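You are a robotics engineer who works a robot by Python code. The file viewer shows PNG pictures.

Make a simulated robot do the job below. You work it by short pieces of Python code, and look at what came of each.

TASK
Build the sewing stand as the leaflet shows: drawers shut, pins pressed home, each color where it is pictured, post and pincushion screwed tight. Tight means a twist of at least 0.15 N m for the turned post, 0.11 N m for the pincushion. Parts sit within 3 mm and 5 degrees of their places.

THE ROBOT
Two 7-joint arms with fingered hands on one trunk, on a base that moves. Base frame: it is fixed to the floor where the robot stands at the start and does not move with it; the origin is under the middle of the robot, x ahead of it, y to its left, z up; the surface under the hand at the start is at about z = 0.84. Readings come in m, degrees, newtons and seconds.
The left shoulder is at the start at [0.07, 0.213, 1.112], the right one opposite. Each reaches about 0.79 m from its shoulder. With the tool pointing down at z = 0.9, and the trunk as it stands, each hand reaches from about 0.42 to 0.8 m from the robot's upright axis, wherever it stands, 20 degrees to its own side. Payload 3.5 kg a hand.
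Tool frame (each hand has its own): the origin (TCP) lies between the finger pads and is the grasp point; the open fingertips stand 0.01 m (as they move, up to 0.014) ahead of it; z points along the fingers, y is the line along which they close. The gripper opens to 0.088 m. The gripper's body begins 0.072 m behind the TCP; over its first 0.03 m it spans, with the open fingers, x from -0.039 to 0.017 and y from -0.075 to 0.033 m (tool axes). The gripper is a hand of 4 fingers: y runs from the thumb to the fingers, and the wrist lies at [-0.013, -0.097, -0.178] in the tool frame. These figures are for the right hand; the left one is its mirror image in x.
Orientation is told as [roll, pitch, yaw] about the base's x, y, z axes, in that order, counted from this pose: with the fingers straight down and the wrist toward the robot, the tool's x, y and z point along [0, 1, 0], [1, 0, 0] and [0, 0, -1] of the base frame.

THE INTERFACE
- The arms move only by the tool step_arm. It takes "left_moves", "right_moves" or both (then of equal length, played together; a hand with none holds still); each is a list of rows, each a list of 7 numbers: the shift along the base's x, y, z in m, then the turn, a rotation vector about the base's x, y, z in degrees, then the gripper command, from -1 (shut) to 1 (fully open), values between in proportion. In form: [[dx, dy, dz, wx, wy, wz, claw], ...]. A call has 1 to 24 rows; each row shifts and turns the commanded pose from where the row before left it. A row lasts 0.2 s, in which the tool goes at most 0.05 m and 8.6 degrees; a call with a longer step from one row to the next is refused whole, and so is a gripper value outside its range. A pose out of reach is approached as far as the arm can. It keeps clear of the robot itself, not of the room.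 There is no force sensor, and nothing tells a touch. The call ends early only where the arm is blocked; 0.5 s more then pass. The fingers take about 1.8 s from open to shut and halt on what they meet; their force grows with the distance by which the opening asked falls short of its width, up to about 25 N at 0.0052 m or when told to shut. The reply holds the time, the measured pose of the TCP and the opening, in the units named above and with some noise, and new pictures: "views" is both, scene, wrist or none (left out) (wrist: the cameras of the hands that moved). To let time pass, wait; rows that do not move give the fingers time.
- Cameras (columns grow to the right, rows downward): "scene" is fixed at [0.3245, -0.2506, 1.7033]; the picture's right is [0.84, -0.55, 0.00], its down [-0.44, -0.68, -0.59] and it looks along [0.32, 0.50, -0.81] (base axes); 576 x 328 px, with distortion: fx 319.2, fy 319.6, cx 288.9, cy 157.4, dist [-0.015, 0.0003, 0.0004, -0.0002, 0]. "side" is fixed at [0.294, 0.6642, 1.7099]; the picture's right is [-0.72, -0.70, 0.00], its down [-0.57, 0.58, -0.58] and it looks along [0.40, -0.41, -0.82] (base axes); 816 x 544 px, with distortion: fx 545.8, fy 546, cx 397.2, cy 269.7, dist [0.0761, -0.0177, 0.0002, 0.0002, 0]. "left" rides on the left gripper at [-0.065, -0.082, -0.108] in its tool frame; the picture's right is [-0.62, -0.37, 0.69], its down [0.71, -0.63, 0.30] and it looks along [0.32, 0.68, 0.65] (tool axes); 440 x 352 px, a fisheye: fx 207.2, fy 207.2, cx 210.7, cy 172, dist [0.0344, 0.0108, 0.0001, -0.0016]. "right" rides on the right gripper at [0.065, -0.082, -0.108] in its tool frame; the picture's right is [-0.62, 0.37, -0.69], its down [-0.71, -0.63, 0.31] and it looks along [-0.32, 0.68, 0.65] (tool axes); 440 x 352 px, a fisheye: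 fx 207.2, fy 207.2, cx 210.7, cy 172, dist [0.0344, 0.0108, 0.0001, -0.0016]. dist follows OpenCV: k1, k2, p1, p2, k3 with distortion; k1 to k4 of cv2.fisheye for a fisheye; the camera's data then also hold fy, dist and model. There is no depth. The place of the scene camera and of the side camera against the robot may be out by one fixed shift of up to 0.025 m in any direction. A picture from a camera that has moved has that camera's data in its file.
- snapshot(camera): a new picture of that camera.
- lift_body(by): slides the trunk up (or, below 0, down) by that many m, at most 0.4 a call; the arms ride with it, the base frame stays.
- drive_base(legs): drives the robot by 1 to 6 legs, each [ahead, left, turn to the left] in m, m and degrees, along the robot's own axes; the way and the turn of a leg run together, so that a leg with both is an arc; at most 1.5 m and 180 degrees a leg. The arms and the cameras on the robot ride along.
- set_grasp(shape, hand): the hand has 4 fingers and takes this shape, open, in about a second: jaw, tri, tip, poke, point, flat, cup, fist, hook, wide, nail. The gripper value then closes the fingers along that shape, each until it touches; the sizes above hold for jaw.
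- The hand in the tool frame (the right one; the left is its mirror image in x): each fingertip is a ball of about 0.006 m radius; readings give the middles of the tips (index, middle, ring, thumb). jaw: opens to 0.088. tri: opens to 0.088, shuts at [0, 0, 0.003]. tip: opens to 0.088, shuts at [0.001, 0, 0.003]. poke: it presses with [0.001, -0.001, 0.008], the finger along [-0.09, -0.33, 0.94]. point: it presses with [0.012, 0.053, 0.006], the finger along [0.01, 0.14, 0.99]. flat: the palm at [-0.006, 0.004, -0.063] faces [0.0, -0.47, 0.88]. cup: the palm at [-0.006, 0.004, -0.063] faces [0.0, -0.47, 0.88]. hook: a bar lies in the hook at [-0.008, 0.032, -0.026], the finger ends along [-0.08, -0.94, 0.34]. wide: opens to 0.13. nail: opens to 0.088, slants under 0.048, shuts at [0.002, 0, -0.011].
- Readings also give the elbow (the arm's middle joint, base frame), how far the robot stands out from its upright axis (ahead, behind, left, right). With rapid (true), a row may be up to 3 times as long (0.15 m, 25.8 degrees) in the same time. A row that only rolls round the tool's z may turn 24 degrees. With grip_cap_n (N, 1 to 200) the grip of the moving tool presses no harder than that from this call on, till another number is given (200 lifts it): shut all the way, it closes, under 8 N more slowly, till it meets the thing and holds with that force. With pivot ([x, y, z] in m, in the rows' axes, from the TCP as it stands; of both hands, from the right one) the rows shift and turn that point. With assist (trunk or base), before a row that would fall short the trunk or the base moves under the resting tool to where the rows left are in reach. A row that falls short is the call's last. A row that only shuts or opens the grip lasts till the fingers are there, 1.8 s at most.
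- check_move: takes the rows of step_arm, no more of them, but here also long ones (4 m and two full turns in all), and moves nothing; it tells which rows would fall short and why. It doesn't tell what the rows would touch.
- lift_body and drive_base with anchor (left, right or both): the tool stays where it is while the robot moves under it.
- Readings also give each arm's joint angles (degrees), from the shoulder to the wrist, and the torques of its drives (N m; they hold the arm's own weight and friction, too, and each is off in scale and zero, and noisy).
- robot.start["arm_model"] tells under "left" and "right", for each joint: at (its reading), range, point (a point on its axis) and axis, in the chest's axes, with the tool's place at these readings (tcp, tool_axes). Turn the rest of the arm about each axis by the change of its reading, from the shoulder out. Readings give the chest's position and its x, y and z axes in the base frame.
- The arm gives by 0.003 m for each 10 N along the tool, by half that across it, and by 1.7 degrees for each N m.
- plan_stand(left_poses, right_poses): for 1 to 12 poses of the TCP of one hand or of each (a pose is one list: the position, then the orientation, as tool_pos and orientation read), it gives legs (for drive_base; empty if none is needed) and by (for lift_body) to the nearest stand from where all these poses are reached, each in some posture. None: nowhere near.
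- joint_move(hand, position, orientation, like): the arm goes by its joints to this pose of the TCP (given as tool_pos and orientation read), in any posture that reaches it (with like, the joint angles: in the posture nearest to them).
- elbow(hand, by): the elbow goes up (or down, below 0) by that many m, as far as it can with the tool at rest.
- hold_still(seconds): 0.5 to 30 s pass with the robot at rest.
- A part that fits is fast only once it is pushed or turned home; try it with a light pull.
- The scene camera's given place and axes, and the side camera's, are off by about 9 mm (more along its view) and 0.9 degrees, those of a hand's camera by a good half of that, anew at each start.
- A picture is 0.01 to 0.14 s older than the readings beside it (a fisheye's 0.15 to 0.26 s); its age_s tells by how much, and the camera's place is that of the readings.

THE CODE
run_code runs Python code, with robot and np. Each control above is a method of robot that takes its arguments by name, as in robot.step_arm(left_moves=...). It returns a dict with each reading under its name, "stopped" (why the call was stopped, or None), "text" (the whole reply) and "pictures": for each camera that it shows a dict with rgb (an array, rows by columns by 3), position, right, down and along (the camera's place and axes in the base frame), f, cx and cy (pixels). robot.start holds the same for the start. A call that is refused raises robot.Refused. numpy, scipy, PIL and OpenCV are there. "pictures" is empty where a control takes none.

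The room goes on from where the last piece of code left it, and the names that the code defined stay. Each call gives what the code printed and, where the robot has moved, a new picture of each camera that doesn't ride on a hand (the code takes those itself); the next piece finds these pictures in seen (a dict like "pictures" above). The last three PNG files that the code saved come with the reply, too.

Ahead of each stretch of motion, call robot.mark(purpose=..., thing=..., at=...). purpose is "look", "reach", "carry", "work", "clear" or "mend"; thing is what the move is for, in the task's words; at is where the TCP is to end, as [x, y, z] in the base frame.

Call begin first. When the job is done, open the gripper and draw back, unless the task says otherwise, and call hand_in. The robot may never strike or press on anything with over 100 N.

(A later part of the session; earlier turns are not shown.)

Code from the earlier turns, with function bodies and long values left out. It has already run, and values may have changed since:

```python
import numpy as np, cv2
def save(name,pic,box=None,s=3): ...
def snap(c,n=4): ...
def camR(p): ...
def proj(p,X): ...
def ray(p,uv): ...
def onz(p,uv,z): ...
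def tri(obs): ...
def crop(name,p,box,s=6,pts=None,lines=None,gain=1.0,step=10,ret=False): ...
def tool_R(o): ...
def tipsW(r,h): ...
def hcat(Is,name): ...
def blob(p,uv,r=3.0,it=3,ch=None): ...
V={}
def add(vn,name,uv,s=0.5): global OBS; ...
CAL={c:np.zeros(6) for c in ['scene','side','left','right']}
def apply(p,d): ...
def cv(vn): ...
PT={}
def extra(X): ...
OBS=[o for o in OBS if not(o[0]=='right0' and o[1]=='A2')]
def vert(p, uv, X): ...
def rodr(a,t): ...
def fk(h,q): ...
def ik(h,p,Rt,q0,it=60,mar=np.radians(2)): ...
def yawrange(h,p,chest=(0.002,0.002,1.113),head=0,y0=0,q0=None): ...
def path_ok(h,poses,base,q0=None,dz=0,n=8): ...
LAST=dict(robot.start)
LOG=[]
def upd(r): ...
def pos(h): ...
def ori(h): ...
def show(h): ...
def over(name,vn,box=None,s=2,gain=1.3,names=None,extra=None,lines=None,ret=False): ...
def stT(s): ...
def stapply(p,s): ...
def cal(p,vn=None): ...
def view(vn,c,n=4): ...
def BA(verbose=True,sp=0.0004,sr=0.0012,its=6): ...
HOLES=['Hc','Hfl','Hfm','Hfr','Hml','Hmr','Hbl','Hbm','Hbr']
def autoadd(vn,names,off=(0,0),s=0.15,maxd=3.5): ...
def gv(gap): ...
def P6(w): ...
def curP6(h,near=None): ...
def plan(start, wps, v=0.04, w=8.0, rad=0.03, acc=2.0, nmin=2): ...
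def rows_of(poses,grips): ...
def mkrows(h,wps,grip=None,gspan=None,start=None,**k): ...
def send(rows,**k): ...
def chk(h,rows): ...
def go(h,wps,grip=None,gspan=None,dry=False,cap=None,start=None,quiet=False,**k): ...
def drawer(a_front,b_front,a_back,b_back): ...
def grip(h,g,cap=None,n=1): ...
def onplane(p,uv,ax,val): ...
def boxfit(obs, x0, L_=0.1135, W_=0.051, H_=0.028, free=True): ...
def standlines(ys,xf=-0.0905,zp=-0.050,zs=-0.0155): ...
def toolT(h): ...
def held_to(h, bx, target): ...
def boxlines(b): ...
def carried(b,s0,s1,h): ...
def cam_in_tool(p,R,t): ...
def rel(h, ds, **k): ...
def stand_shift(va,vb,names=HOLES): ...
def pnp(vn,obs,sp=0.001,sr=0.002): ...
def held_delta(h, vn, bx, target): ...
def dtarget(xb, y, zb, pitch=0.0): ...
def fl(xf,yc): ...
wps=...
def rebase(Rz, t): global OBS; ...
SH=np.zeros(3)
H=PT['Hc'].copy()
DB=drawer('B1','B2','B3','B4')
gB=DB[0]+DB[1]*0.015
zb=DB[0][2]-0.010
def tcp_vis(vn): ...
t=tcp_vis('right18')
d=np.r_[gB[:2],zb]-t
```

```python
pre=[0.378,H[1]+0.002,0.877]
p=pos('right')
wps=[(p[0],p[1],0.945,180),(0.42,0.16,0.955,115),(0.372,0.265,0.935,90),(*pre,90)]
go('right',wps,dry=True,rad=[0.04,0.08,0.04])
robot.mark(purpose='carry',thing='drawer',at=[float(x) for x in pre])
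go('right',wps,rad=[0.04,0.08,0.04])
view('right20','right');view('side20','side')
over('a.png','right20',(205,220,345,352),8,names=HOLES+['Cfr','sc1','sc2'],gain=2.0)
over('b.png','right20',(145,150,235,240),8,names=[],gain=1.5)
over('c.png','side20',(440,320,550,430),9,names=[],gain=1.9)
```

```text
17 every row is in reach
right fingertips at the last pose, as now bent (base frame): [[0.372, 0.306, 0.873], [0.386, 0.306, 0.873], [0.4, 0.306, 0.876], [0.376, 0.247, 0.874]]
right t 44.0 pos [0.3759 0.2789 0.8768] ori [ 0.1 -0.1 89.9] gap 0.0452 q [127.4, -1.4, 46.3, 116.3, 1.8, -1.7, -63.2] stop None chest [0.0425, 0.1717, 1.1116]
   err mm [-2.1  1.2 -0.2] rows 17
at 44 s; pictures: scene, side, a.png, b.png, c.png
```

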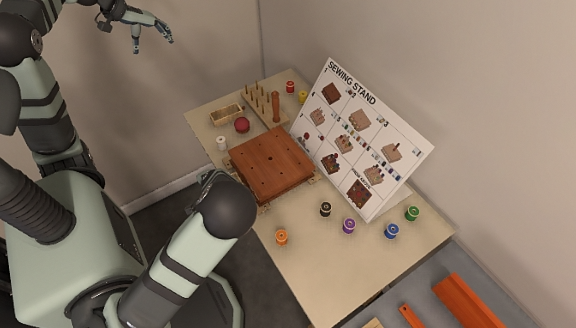

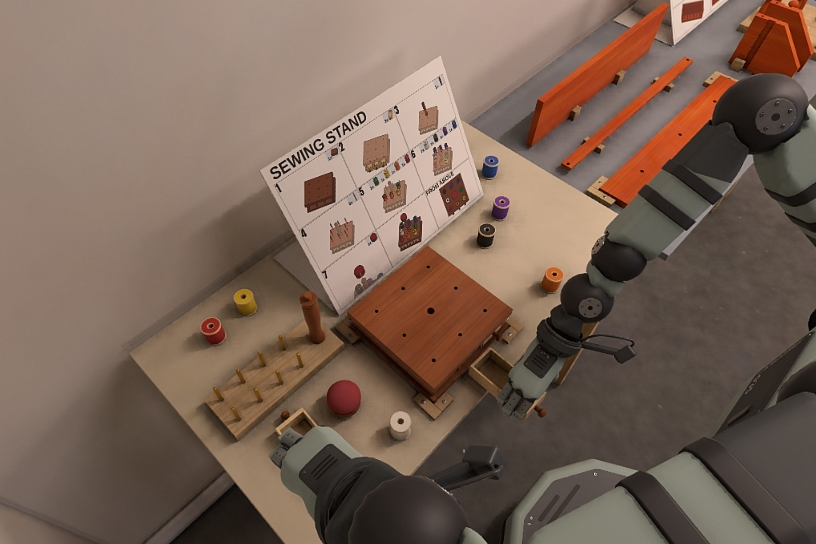

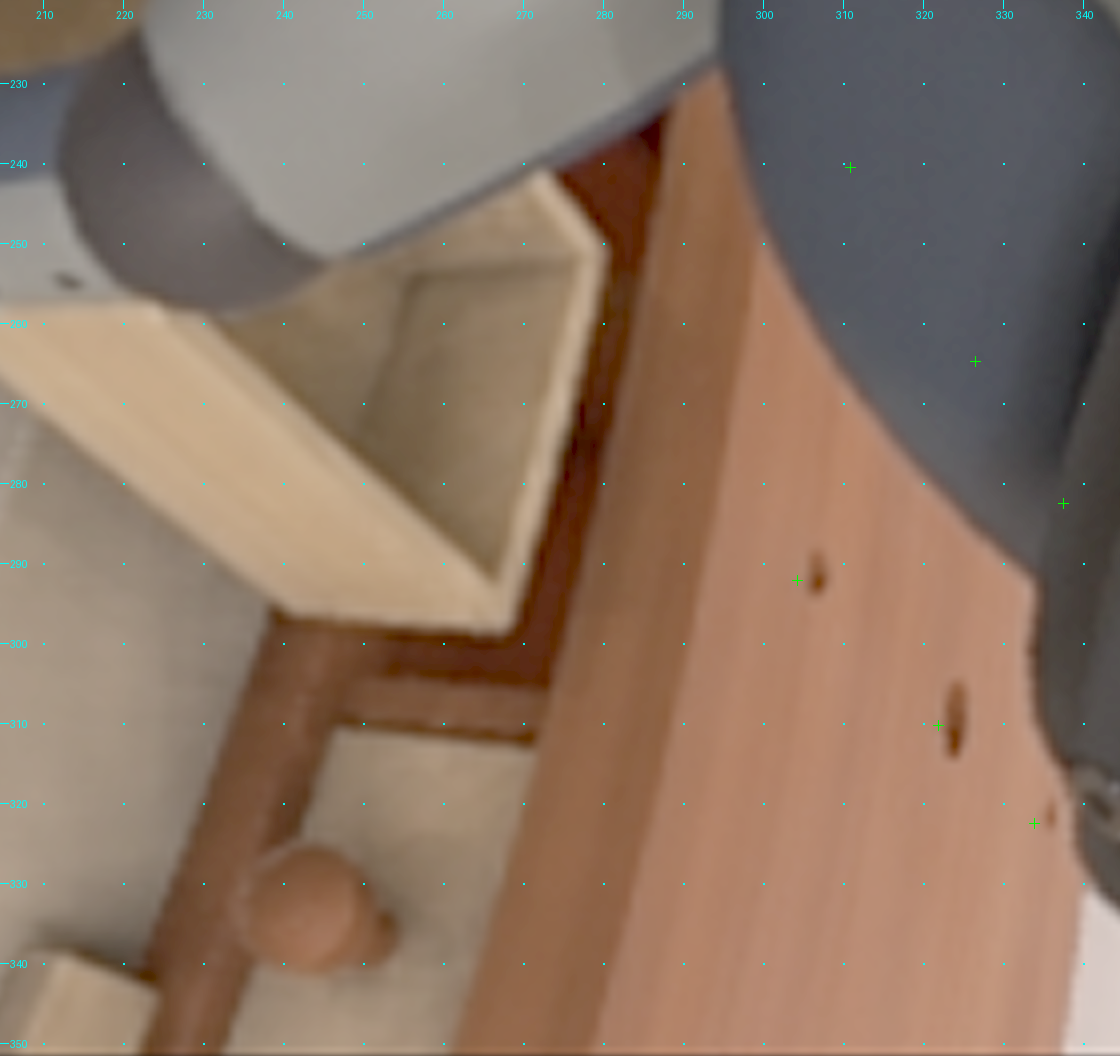

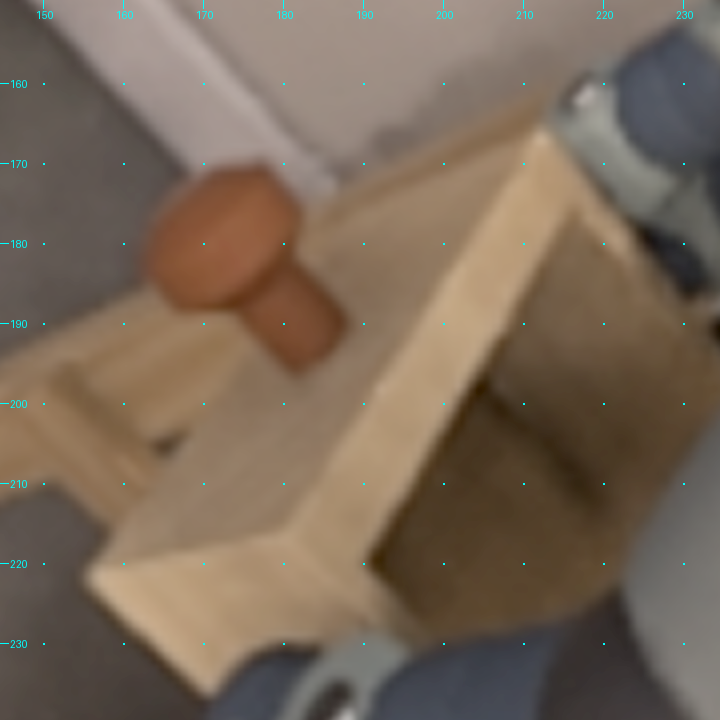

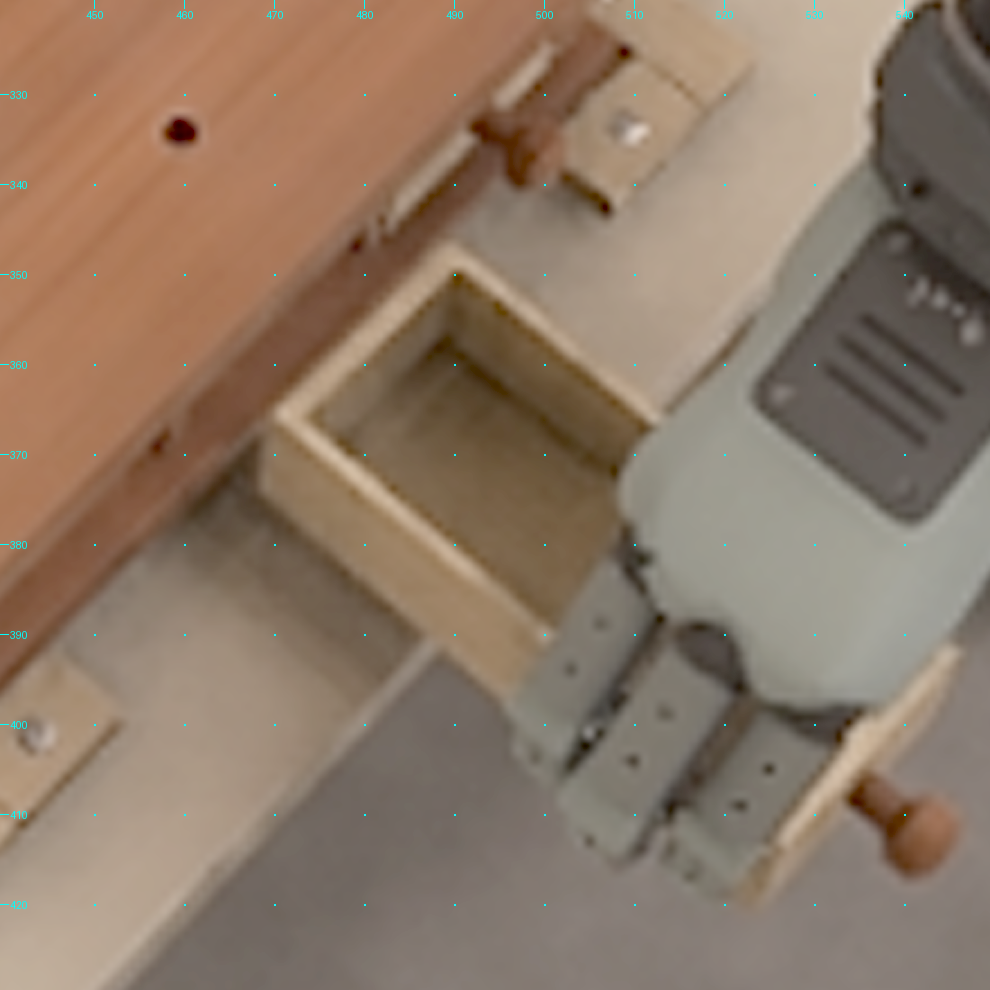

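```python
R20=pnp('right20',[(PT['Hfm'],blob(V['right20'],(306.7,291.2),3.5,ch=0),.15),(PT['Hc'],blob(V['right20'],(323.8,309.5),5.5,ch=0),.25),(PT['Hbm'],(335.7,321.6),.3)])
S20=cv('side20')
b20=boxfit([(R20,(1,-1,0),(268.7,299),.4),(R20,(1,1,0),(280.8,250),.4),(R20,(1,-1,1),(239.8,296.5),.6),(R20,(0,-1,1),(155,221.6),.4),(R20,(0,-1,0),(180.5,216.3),.5),(R20,(0,1,0),(212.3,165),.5),
 (S20,(1,1,0),(469.8,365),.5),(S20,(1,-1,0),(490,346),.5),(S20,(0,1,1),(523,420.6),.7),(S20,(0,-1,0),(546.3,391.6),.6),(S20,(1,1,1),(468,373.7),.6)],[0.36,0.276,0.886,0,0,0],W_=.0507,H_=.030)
for xf in(-0.094,-0.0955): print(xf,[ (onplane(R20,uv,0,H[0]+xf)-H).round(4).tolist() for uv in[(250,303.8),(272,305.6),(246,309.7),(270.5,312),(246,310.6)]])
print([ (onplane(R20,uv,0,H[0]-0.098)-H).round(4).tolist() for uv in[(273,306),(279.3,280),(261,350)]])
```

```text
pnp right20 [-2.1   0.22  0.45] [-0.03 -0.06  0.09] res [-0.1 -0.1 -0.2 -0.5 -0.   1.4]
box [ 0.36    0.2785  0.8898  0.1465  1.4499 -1.3254  0.1136  0.0509  0.0303] 
 sd [0.0002 0.0004 0.0005 0.443  0.2663 0.1949 0.0003 0.0003 0.0005] 
 res [-0.1 -1.  -0.   2.1  2.  -0.2 -0.9  0.9 -0.2 -0.1  1.8  0.3  0.5  1.8  0.3  0.9  0.1  1.5  0.2  1.4  0.5  0.7  0.2  0.5  0.2]
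  back (1, 1, 0) [0.4741 0.3013 0.887 ] [-0.1118  0.0257 -0.014 ]
  back (1, -1, 0) [0.4729 0.2504 0.8868] [-0.1129 -0.0252 -0.0141]
  back (1, 1, 1) [0.4733 0.3014 0.8567] [-0.1125  0.0258 -0.0443]
  back (1, -1, 1) [0.4721 0.2505 0.8565] [-0.1137 -0.0251 -0.0444]
-0.094 [[-0.094, -0.0255, -0.0463], [-0.094, -0.0255, -0.0205], [-0.094, -0.0324, -0.0488], [-0.094, -0.0321, -0.0203], [-0.094, -0.0333, -0.0485]]
-0.0955 [[-0.0955, -0.026, -0.0452], [-0.0955, -0.026, -0.0196], [-0.0955, -0.0328, -0.0477], [-0.0955, -0.0325, -0.0194], [-0.0955, -0.0337, -0.0473]]
[[-0.098, -0.0271, -0.0169], [-0.098, 0.0, -0.0169], [-0.098, -0.0689, -0.0163]]
at 44 s; pictures: none, as the robot has not moved
```

```python
w=[held_delta('right','',b20,dtarget(*a)) for a in [(-0.106,0.0,-0.0445,0.3),(-0.0998,0.0,-0.0448,0.3),(-0.0998,0.0,-0.0473,0.3)]]
print(np.array(w))
robot.mark(purpose='carry',thing='drawer',at=[float(x) for x in pos('right')+w[-1][:3]])
rel('right',w,v=0.004,w=1.5,rad=0.0008,acc=1.5)
view('right21','right');view('side21','side')
over('a.png','right21',(205,220,345,352),8,names=[],gain=2.0)
over('b.png','right21',(145,150,235,240),8,names=[],gain=1.5)
over('c.png','side21',(440,320,550,430),9,names=[],gain=1.9)
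```

```text
[[ 0.0068 -0.0025 -0.0024 -1.1465  0.1711  1.328 ]
 [ 0.013  -0.0025 -0.0027 -1.1465  0.1711  1.328 ]
 [ 0.013  -0.0025 -0.0052 -1.1465  0.1711  1.328 ]]
right t 45.5 pos [0.3896 0.2763 0.8714] ori [-1.1  0.2 91.1] gap 0.0452 q [126.4, -1.3, 44.6, 114.1, 1.0, -3.1, -66.3] stop None chest [0.0426, 0.1718, 1.1116]
   err mm [ 0.7 -0.1 -0.2] rows 6
at 46 s; pictures: scene, side, a.png, b.png, c.png
```

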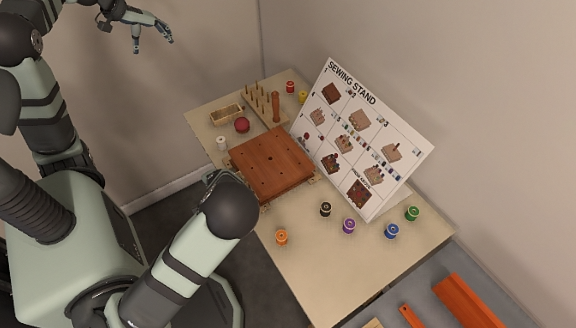

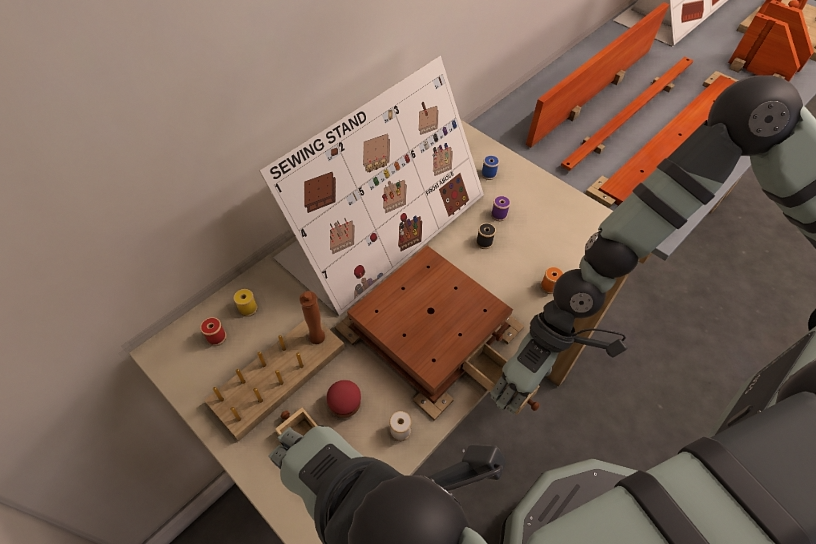

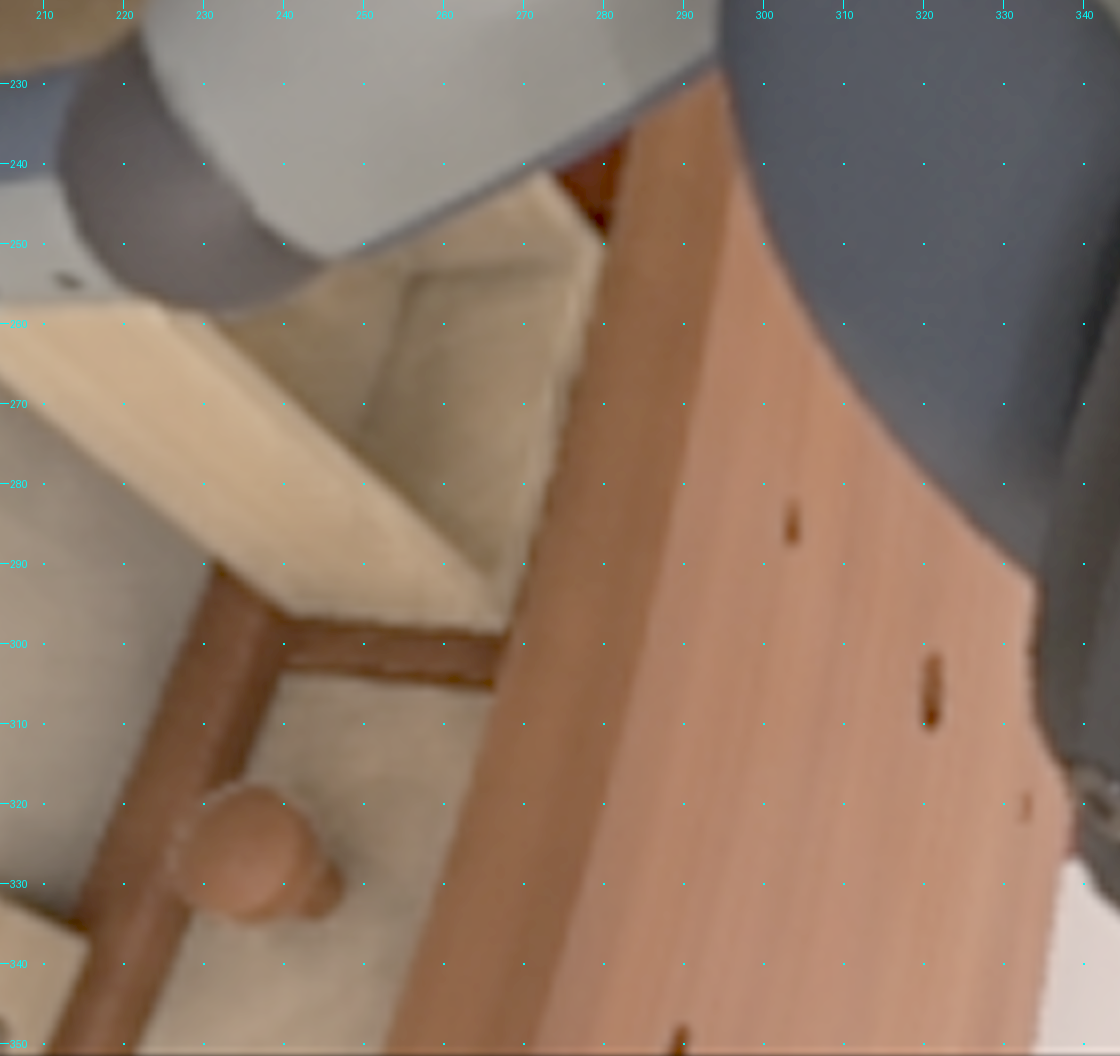

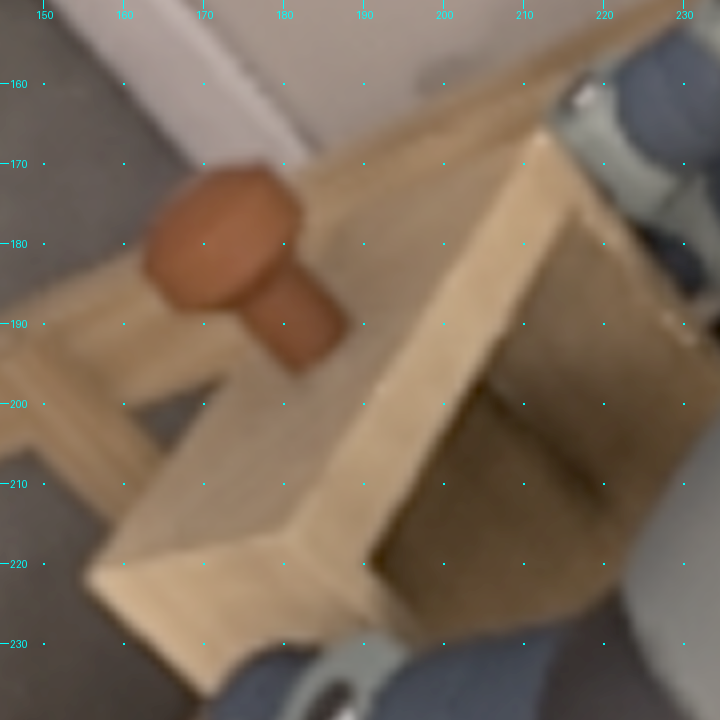

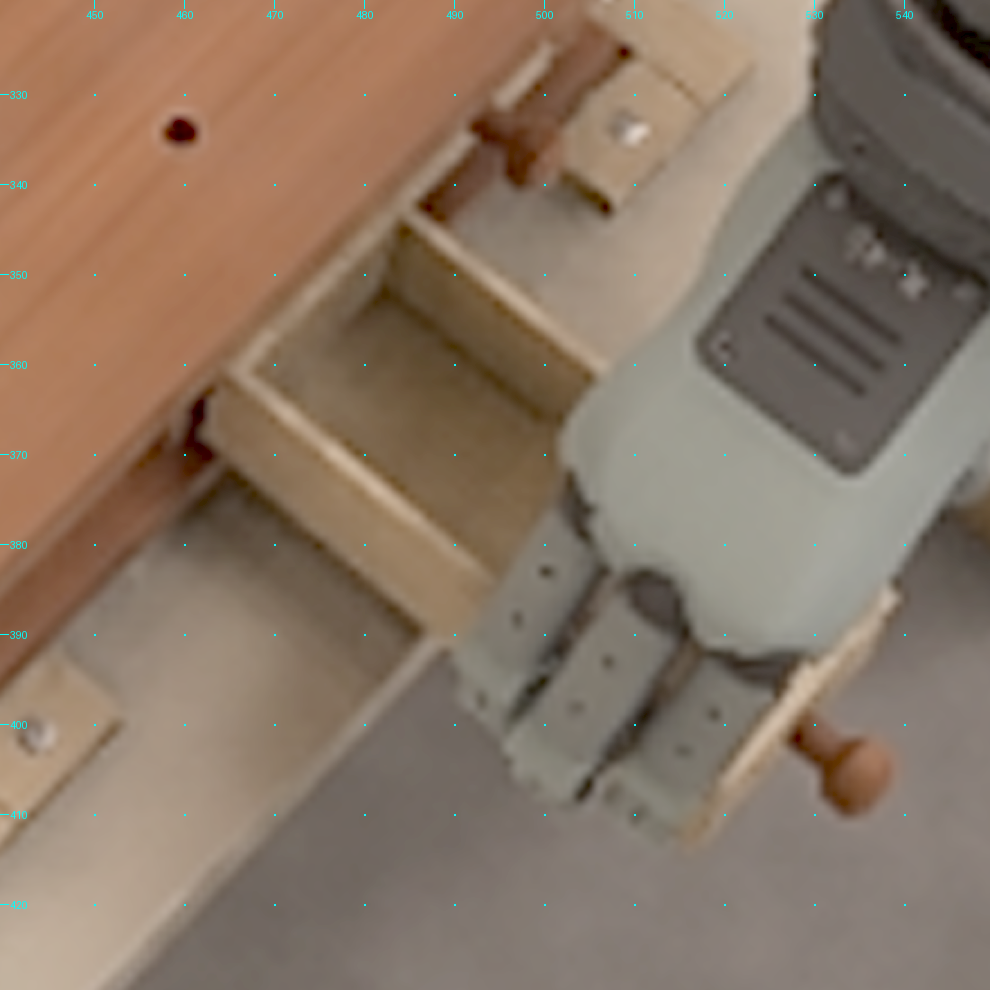

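```python
R21=pnp('right21',[(PT['Hfm'],blob(V['right21'],(303.6,285),3.5,ch=0),.15),(PT['Hc'],blob(V['right21'],(321.1,306),5.5,ch=0),.25),(PT['Hbm'],(332.8,320.4),.3)])
S21=cv('side21')
b21=boxfit([(R21,(1,-1,0),(268.7,299),.4),(R21,(1,1,0),(280.8,250),.4),(R21,(1,-1,1),(240,296.5),.6),(R21,(0,-1,1),(155,221.6),.4),(R21,(0,-1,0),(180.5,216.3),.5),(R21,(0,1,0),(212.3,165),.5),
 (S21,(1,1,0),(464,360.3),.7),(S21,(0,1,1),(516.2,414),.7),(S21,(0,-1,0),(539.4,385.6),.6),(S21,(1,1,1),(461.8,368),.6)],[0.36,0.276,0.886,0,0,0],W_=.0507,H_=.030)
for xf in(-0.094,-0.0955): print(xf,[ (onplane(R21,uv,0,H[0]+xf)-H).round(4).tolist() for uv in[(239.8,303.6),(266,305.8)]])
print([ (onplane(R21,uv,0,H[0]-0.098)-H).round(4).tolist() for uv in[(267.5,302),(283.3,237),(252.5,350)]])
```

```text
pnp right21 [ 0.05  0.66 -0.48] [-0.06 -0.01  0.11] res [ 0.4 -0.2 -0.3 -0.1 -0.7  1. ]
box [ 0.3748  0.2745  0.8846 -0.2584  0.121  -0.1911  0.1134  0.051   0.0302] 
 sd [0.0003 0.0004 0.0005 0.4483 0.2722 0.2024 0.0003 0.0003 0.0005] 
 res [-0.3 -1.3 -0.4  1.6  1.7 -0.3 -1.   0.6 -0.5 -0.5  1.4 -0.  -0.2  0.   0.2  0.6 -0.4 -0.2  0.5  0.4 -0.3  0.7  0.1]
  back (1, 1, 0) [0.4883 0.2996 0.8843] [-0.0975  0.0239 -0.0167]
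  back (1, -1, 0) [0.4881 0.2486 0.8845] [-0.0977 -0.027  -0.0164]
  back (1, 1, 1) [0.4882 0.2994 0.8541] [-0.0976  0.0238 -0.0469]
  back (1, -1, 1) [0.488  0.2485 0.8543] [-0.0978 -0.0272 -0.0466]
-0.094 [[-0.094, -0.0335, -0.048], [-0.094, -0.0328, -0.0192]]
-0.0955 [[-0.0955, -0.034, -0.0468], [-0.0955, -0.0333, -0.0183]]
[[-0.098, -0.0305, -0.0164], [-0.098, 0.0405, -0.0168], [-0.098, -0.0735, -0.016]]
at 46 s; pictures: none, as the robot has not moved
```

```python
robot.mark(purpose='work',thing='drawer',at=[0.452,0.278,0.871])
rel('right',[(-0.0003,0.0017,-0.0005),(0.002,0.0017,-0.0005),(0.009,0.0017,-0.0005)],v=0.002,rad=0.0005,acc=1)
view('right22','right');view('side22','side')
hcat([over('','right22',(140,150,340,350),4,names=[],gain=1.7,extra=None,ret=True),over('','side22',(440,320,550,430),7,names=[],gain=1.7,ret=True)],'a.png')
def inhand_shift(va,vb,box):
    a=cv2.cvtColor(V[va]['rgb'],cv2.COLOR_RGB2GRAY).astype(np.float32);b=cv2.cvtColor(V[vb]['rgb'],cv2.COLOR_RGB2GRAY).astype(np.float32)
    x0,y0,x1,y1=box;M=np.eye(2,3,dtype=np.float32);M[:,2]=x0,y0
    try: cc,M=cv2.findTransformECC(a[y0:y1,x0:x1],b,M,cv2.MOTION_TRANSLATION,(3,50,1e-4),None,1)
    except cv2.error: return None
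    return (M[:,2]-[x0,y0]).round(2),round(cc,3)
print(inhand_shift('right21','right22',(175,180,215,225)))
```

```text
right t 47.3 pos [0.3993 0.2764 0.8705] ori [-1.1  0.2 91.1] gap 0.0452 q [125.8, -1.5, 44.2, 112.1, 0.8, -4.5, -66.7] stop None chest [0.0426, 0.1717, 1.1116]
   err mm [ 0.7 -1.6 -0.4] rows 7
(array([-0.47, -0.14]), 0.996)
at 47 s; pictures: scene, side, a.png
```

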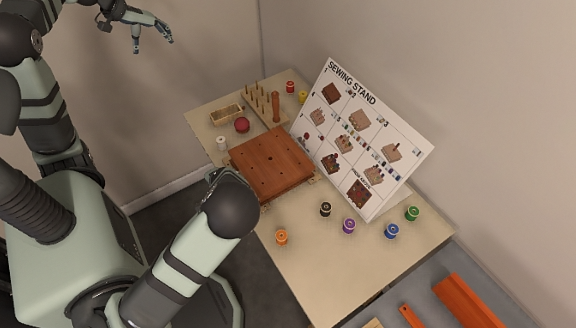

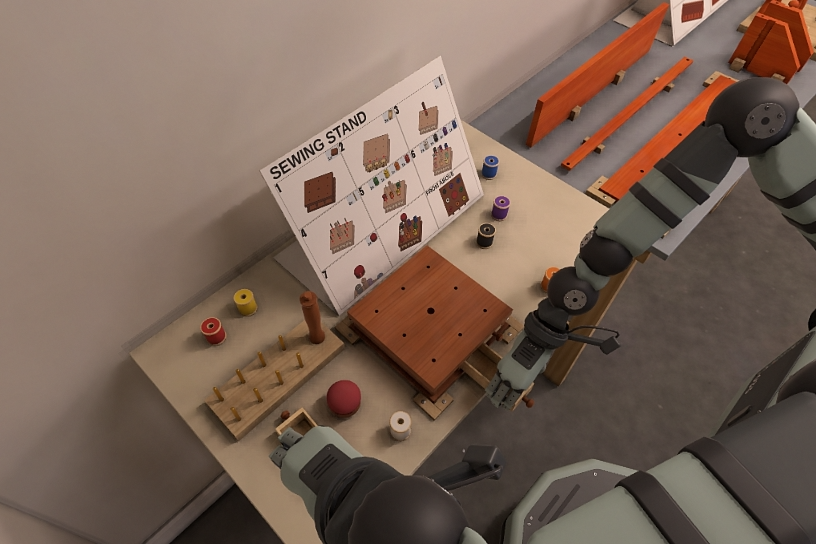

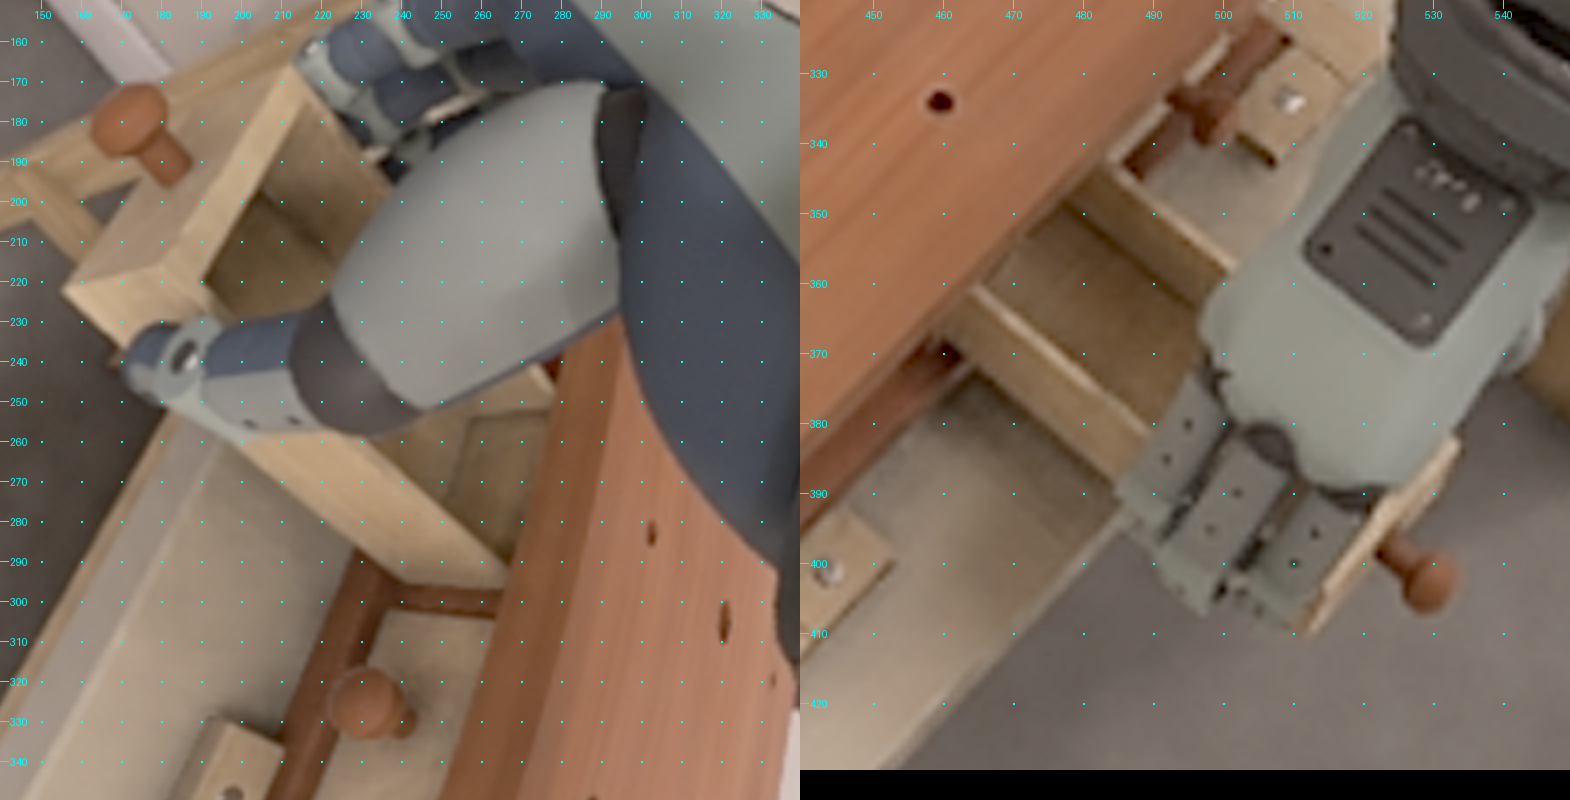

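```python
def finish_drawer(h,yc,first,cl):
    s=1 if h=='right' else -1
    robot.mark(purpose='work',thing='drawer',at=[0.447,float(H[1]+yc),0.871])
    rel(h,[(first,0,0)],v=0.014,acc=1.5)
    grip(h,gv(0.066))
    ring=np.array(LAST[h+'_fingertips'][2]);o=ori(h).copy();dr=-8*s-o[0];o[0]=-8*s
    off=tool_R(o)@ring;p=pos(h)
    d=np.array([-0.078,H[1]+yc-off[1]-p[1],H[2]-0.0323-0.001-off[2]-p[2]])
    robot.mark(purpose='reach',thing='drawer knob',at=[float(x) for x in p+d])
    rel(h,[(-0.074,0,0,dr*.7,0,0),(-0.082,d[1]/2,d[2]/2,dr,0,0),(d[0],d[1],d[2],dr,0,0)],v=0.03,rad=0.012)
    view(cl,'side');print('ring',tipsW(LAST,h)[2]-H)
finish_drawer('right',0,0.048,'side23')
view('right23','right')
over('a.png','side23',(430,310,570,440),7,names=[],extra=tipsW(LAST,'right'),gain=1.7)
```

```text
right t 48.6 pos [0.448  0.276  0.8702] ori [-1.   0.2 91.2] gap 0.0452 q [123.0, -1.5, 41.6, 102.0, -0.6, -12.6, -69.3] stop None chest [0.0428, 0.1717, 1.1116]
   err mm [ 0.7 -0.4 -0.3] rows 5
right t 50.0 pos [0.4479 0.276  0.8701] ori [-1.1  0.2 91.1] gap 0.0651 q [123.0, -1.5, 41.7, 102.1, -0.6, -12.5, -69.3] stop None chest [0.0427, 0.1717, 1.1116]
   tips [[0.0058, 0.0389, 0.003], [-0.0087, 0.0394, 0.0027], [-0.0221, 0.0387, -0.0006], [0.0001, -0.04, 0.002]]
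right t 51.7 pos [0.3687 0.2374 0.8642] ori [-7.8  0.  91.1] gap 0.0654 q [129.1, 1.9, 41.7, 127.1, 0.5, 10.9, -72.0] stop None chest [0.0419, 0.1718, 1.1125]
   err mm [-1.2  0.9  0.1] rows 6
ring [-0.1961  0.0009 -0.0332]
at 52 s; pictures: scene, side, a.png
```

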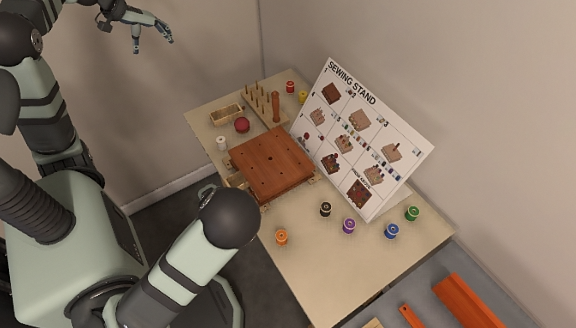

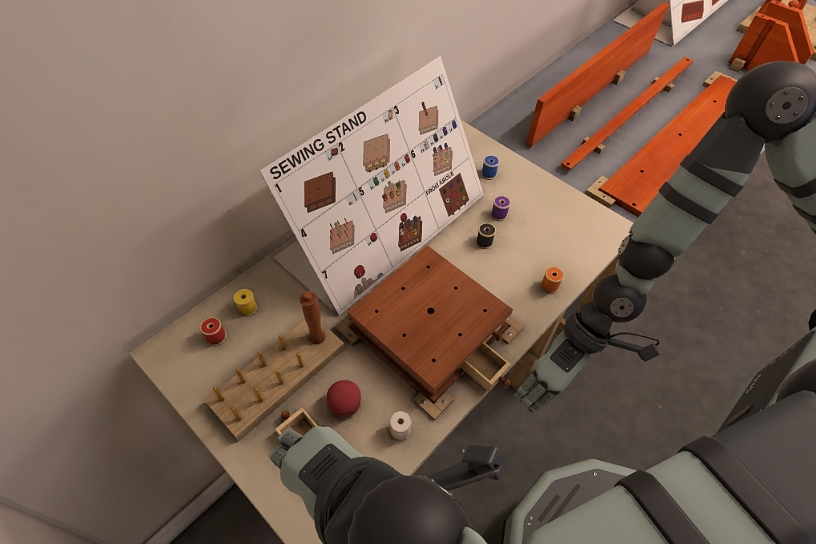

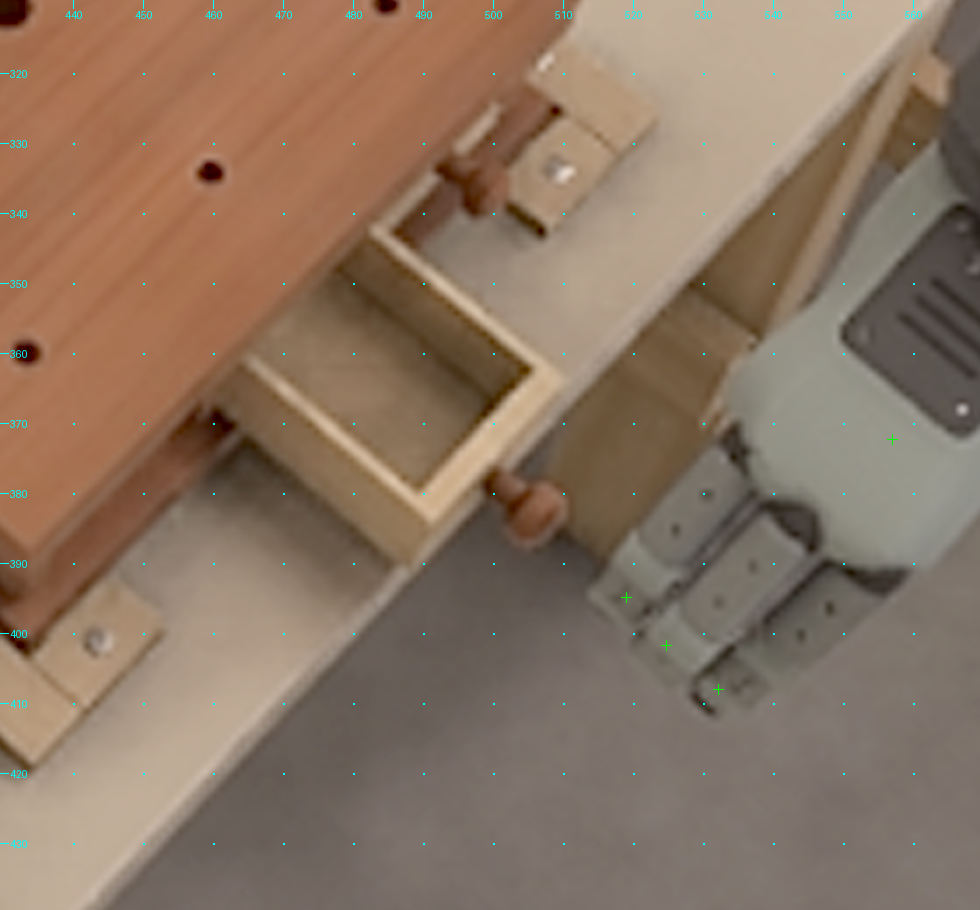

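```python
dx=-0.1145-(tipsW(LAST,'right')[2][0]-H[0])
robot.mark(purpose='work',thing='drawer',at=[float(pos('right')[0]+dx),0.237,0.864])
rel('right',[(dx,0,0)],v=0.014,acc=3)
view('side24','side',10)
over('a.png','side24',(450,315,520,380),14,names=[],gain=2.2,lines=fl(-0.0948,0))
print(LAST['right_fingertips'],[l['right_joint torques'] for l in LOG[-2:]])
DD=drawer('D1','D4','D2','D3');gD=DD[0]+DD[1]*0.015;zd=DD[0][2]-0.010;print(DD,gD)
wl=[(gD[0]-0.02,gD[1]+0.01,1.0,DD[3]-90),(gD[0],gD[1],0.915,DD[3]-90)]
go('left',wl,dry=True,rad=0.06)
```

```text
right t 53.8 pos [0.4491 0.2364 0.8646] ori [-7.8  0.  91.3] gap 0.0654 q [125.3, 3.8, 38.4, 111.0, -1.0, -3.8, -77.2] stop None chest [0.0408, 0.172, 1.1113]
   err mm [-1.2 -1.   0.4] rows 9
[[0.0058, 0.0389, 0.003], [-0.0087, 0.0394, 0.0027], [-0.0212, 0.0411, 0.0001], [0.0001, -0.04, 0.002]] [[10.94, 0.97, 2.5, -1.09, -0.37, 0.28, 0.08], [12.59, 2.12, 1.75, -2.99, -0.26, 1.09, 0.0]]
(array([0.6244, 0.5604, 0.8703]), array([-0.9986,  0.053 ,  0.    ]), np.float64(0.1133591092891522), np.float64(176.96318827654926)) [0.6094 0.5612 0.8703]
15 left hand would fall short: row 7 (row 7: the arm would meet the robot's body; short by 0.018 m and 6.0 degrees; another posture of the arm reaches the last pose; with assist the robot looks for a place from which the rows are in reach)
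left fingertips at the last pose, as now bent (base frame): [[0.616, 0.608, 0.914], [0.602, 0.61, 0.913], [0.588, 0.611, 0.915], [0.606, 0.509, 0.914]]
at 54 s; pictures: scene, side, a.png
```

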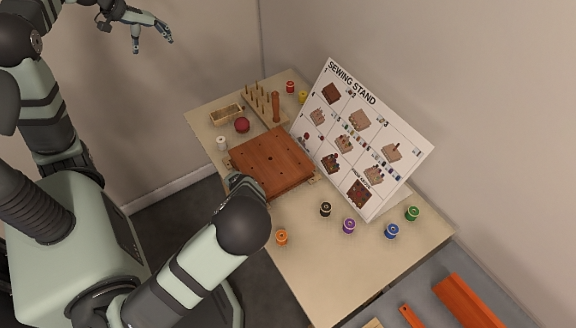

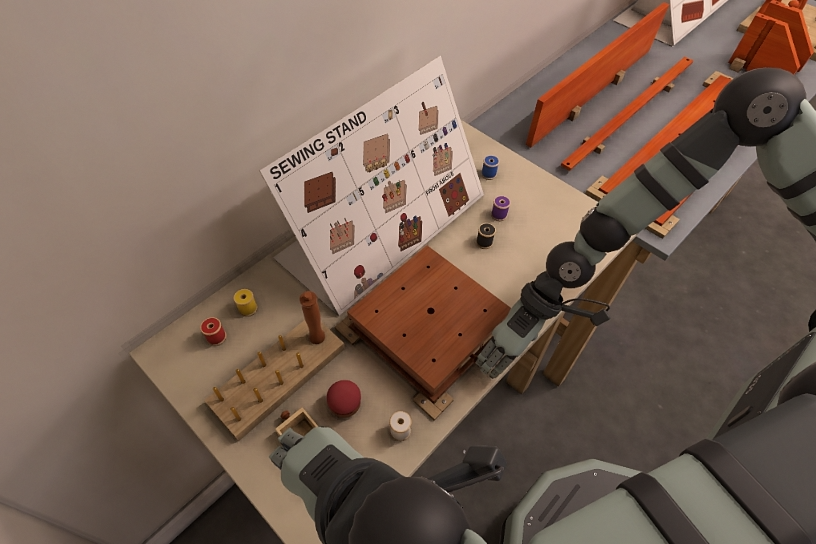

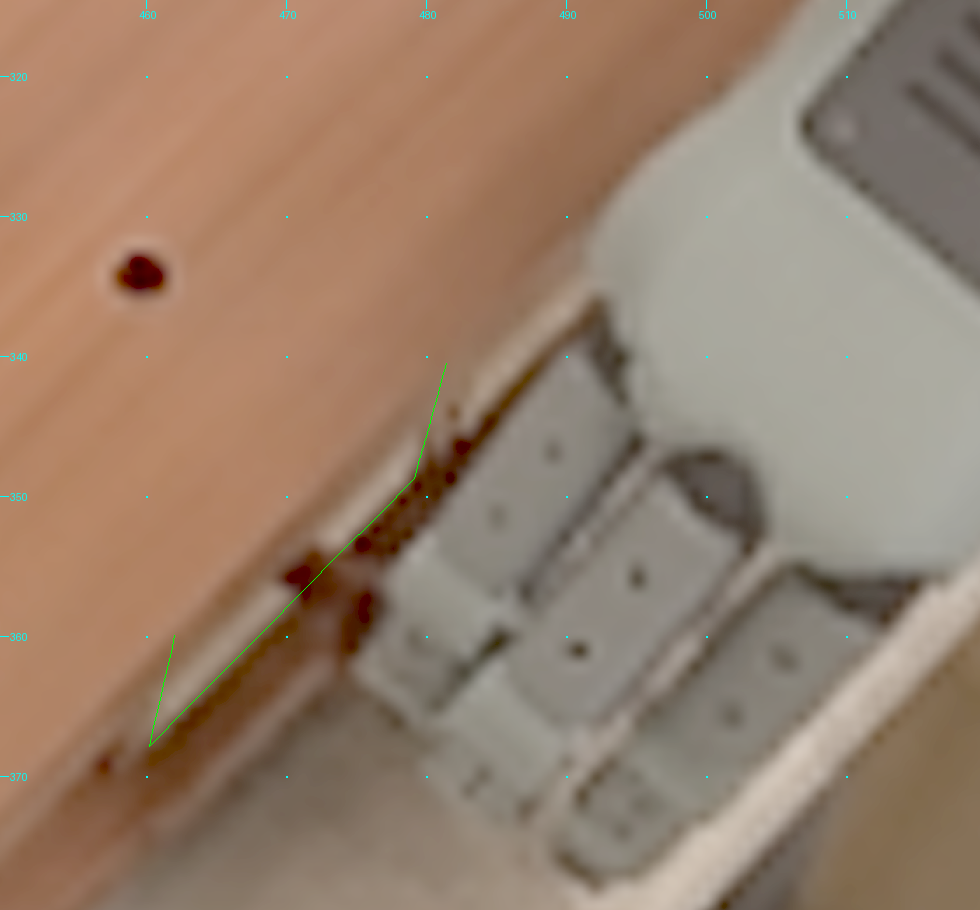

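```python
yd=DD[3]-90
for wl in ([(0.56,0.60,0.98,20),(gD[0],gD[1],0.93,yd),(gD[0],gD[1],zd,yd)],
           [(0.58,0.62,1.0,30),(gD[0],gD[1],0.93,yd),(gD[0],gD[1],zd,yd)],
           [(0.50,0.62,0.98,10),(gD[0],gD[1],0.93,yd),(gD[0],gD[1],zd,yd)],
           [(gD[0],gD[1],0.95,0),(gD[0],gD[1],0.93,yd),(gD[0],gD[1],zd,yd)]):
    go('left',wl,dry=True,rad=0.06)
print(robot.plan_stand(left_poses=[[float(gD[0]),float(gD[1]),float(zd),0,0,float(yd)],[0.38,0.334,0.872,0,0,-90]])['text'])
```

```text
18 every row is in reach
left fingertips at the last pose, as now bent (base frame): [[0.616, 0.608, 0.859], [0.602, 0.61, 0.858], [0.588, 0.611, 0.861], [0.606, 0.51, 0.86]]
17 every row is in reach
left fingertips at the last pose, as now bent (base frame): [[0.617, 0.608, 0.859], [0.603, 0.61, 0.858], [0.589, 0.611, 0.861], [0.606, 0.51, 0.86]]
18 every row is in reach
left fingertips at the last pose, as now bent (base frame): [[0.616, 0.608, 0.859], [0.602, 0.61, 0.858], [0.588, 0.611, 0.861], [0.606, 0.509, 0.86]]
21 every row is in reach
left fingertips at the last pose, as now bent (base frame): [[0.616, 0.608, 0.86], [0.602, 0.61, 0.859], [0.588, 0.611, 0.862], [0.606, 0.51, 0.86]]
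legs: [[0.0, 0.0, -15.0]]
by: 0.0
at 54 s; pictures: scene, side
```

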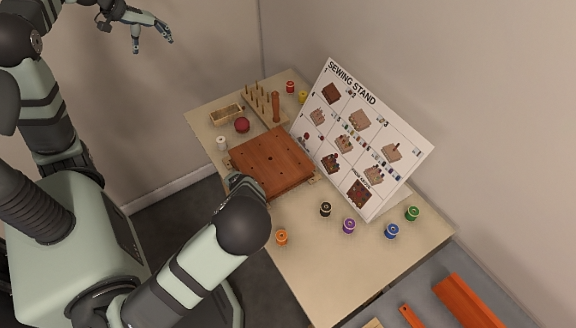

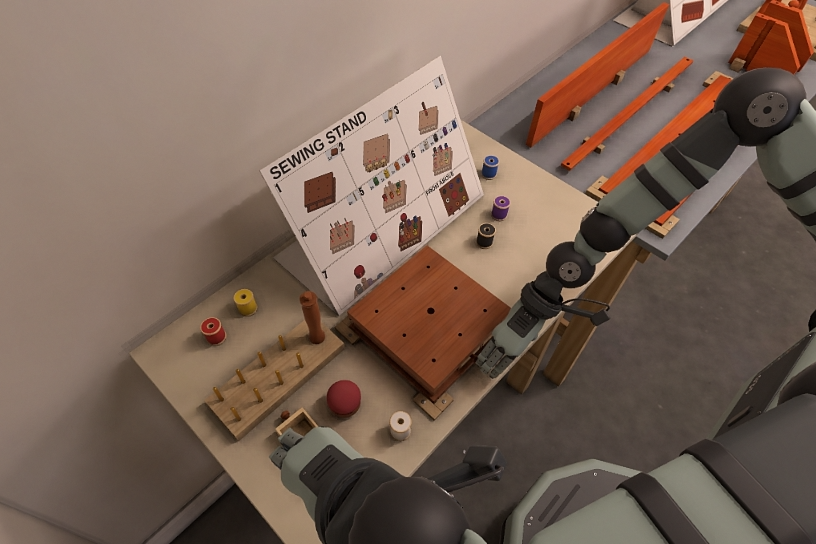

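```python
def campts(state,h):
    R=tool_R(state[h+'_orientation']);p=np.array(state[h+'_tool_pos']);s=1 if h=='right' else -1
    c=np.array([0.065*s,-0.082,-0.108]);al=np.array([-0.32*s,0.68,0.65]);rt=np.array([-0.62,0.37*s,-0.69*s]);dn=np.array([-0.71*s,-0.63,0.31])
    Ls=[]
    for d in(0.0,-0.025):
        Ls.append([p+R@(c+d*al+a*rt+b*dn) for a,b in[(.015,.015),(.015,-.015),(-.015,-.015),(-.015,.015),(.015,.015)]])
    return Ls
I1=over('','side20',(570,310,660,390),7,names=[],lines=campts(V['side20']['state'],'right'),gain=1.8,ret=True)
I2=over('','side18',(430,425,520,505),7,names=[],lines=campts(V['side18']['state'],'left'),gain=1.8,ret=True)
I3=over('','side2',(625,85,715,165),7,names=[],lines=campts(V['side2']['state'],'right'),gain=1.8,ret=True)
hcat([I1,I2,I3],'a.png')
over('b.png','scene1',(70,0,190,70),9,names=[],lines=campts(V['left1']['state'],'left'),gain=1.8)
print(PT['Pt'])
```

```text
[0.7061 0.4358 0.9946]
at 54 s; pictures: a.png, b.png
```

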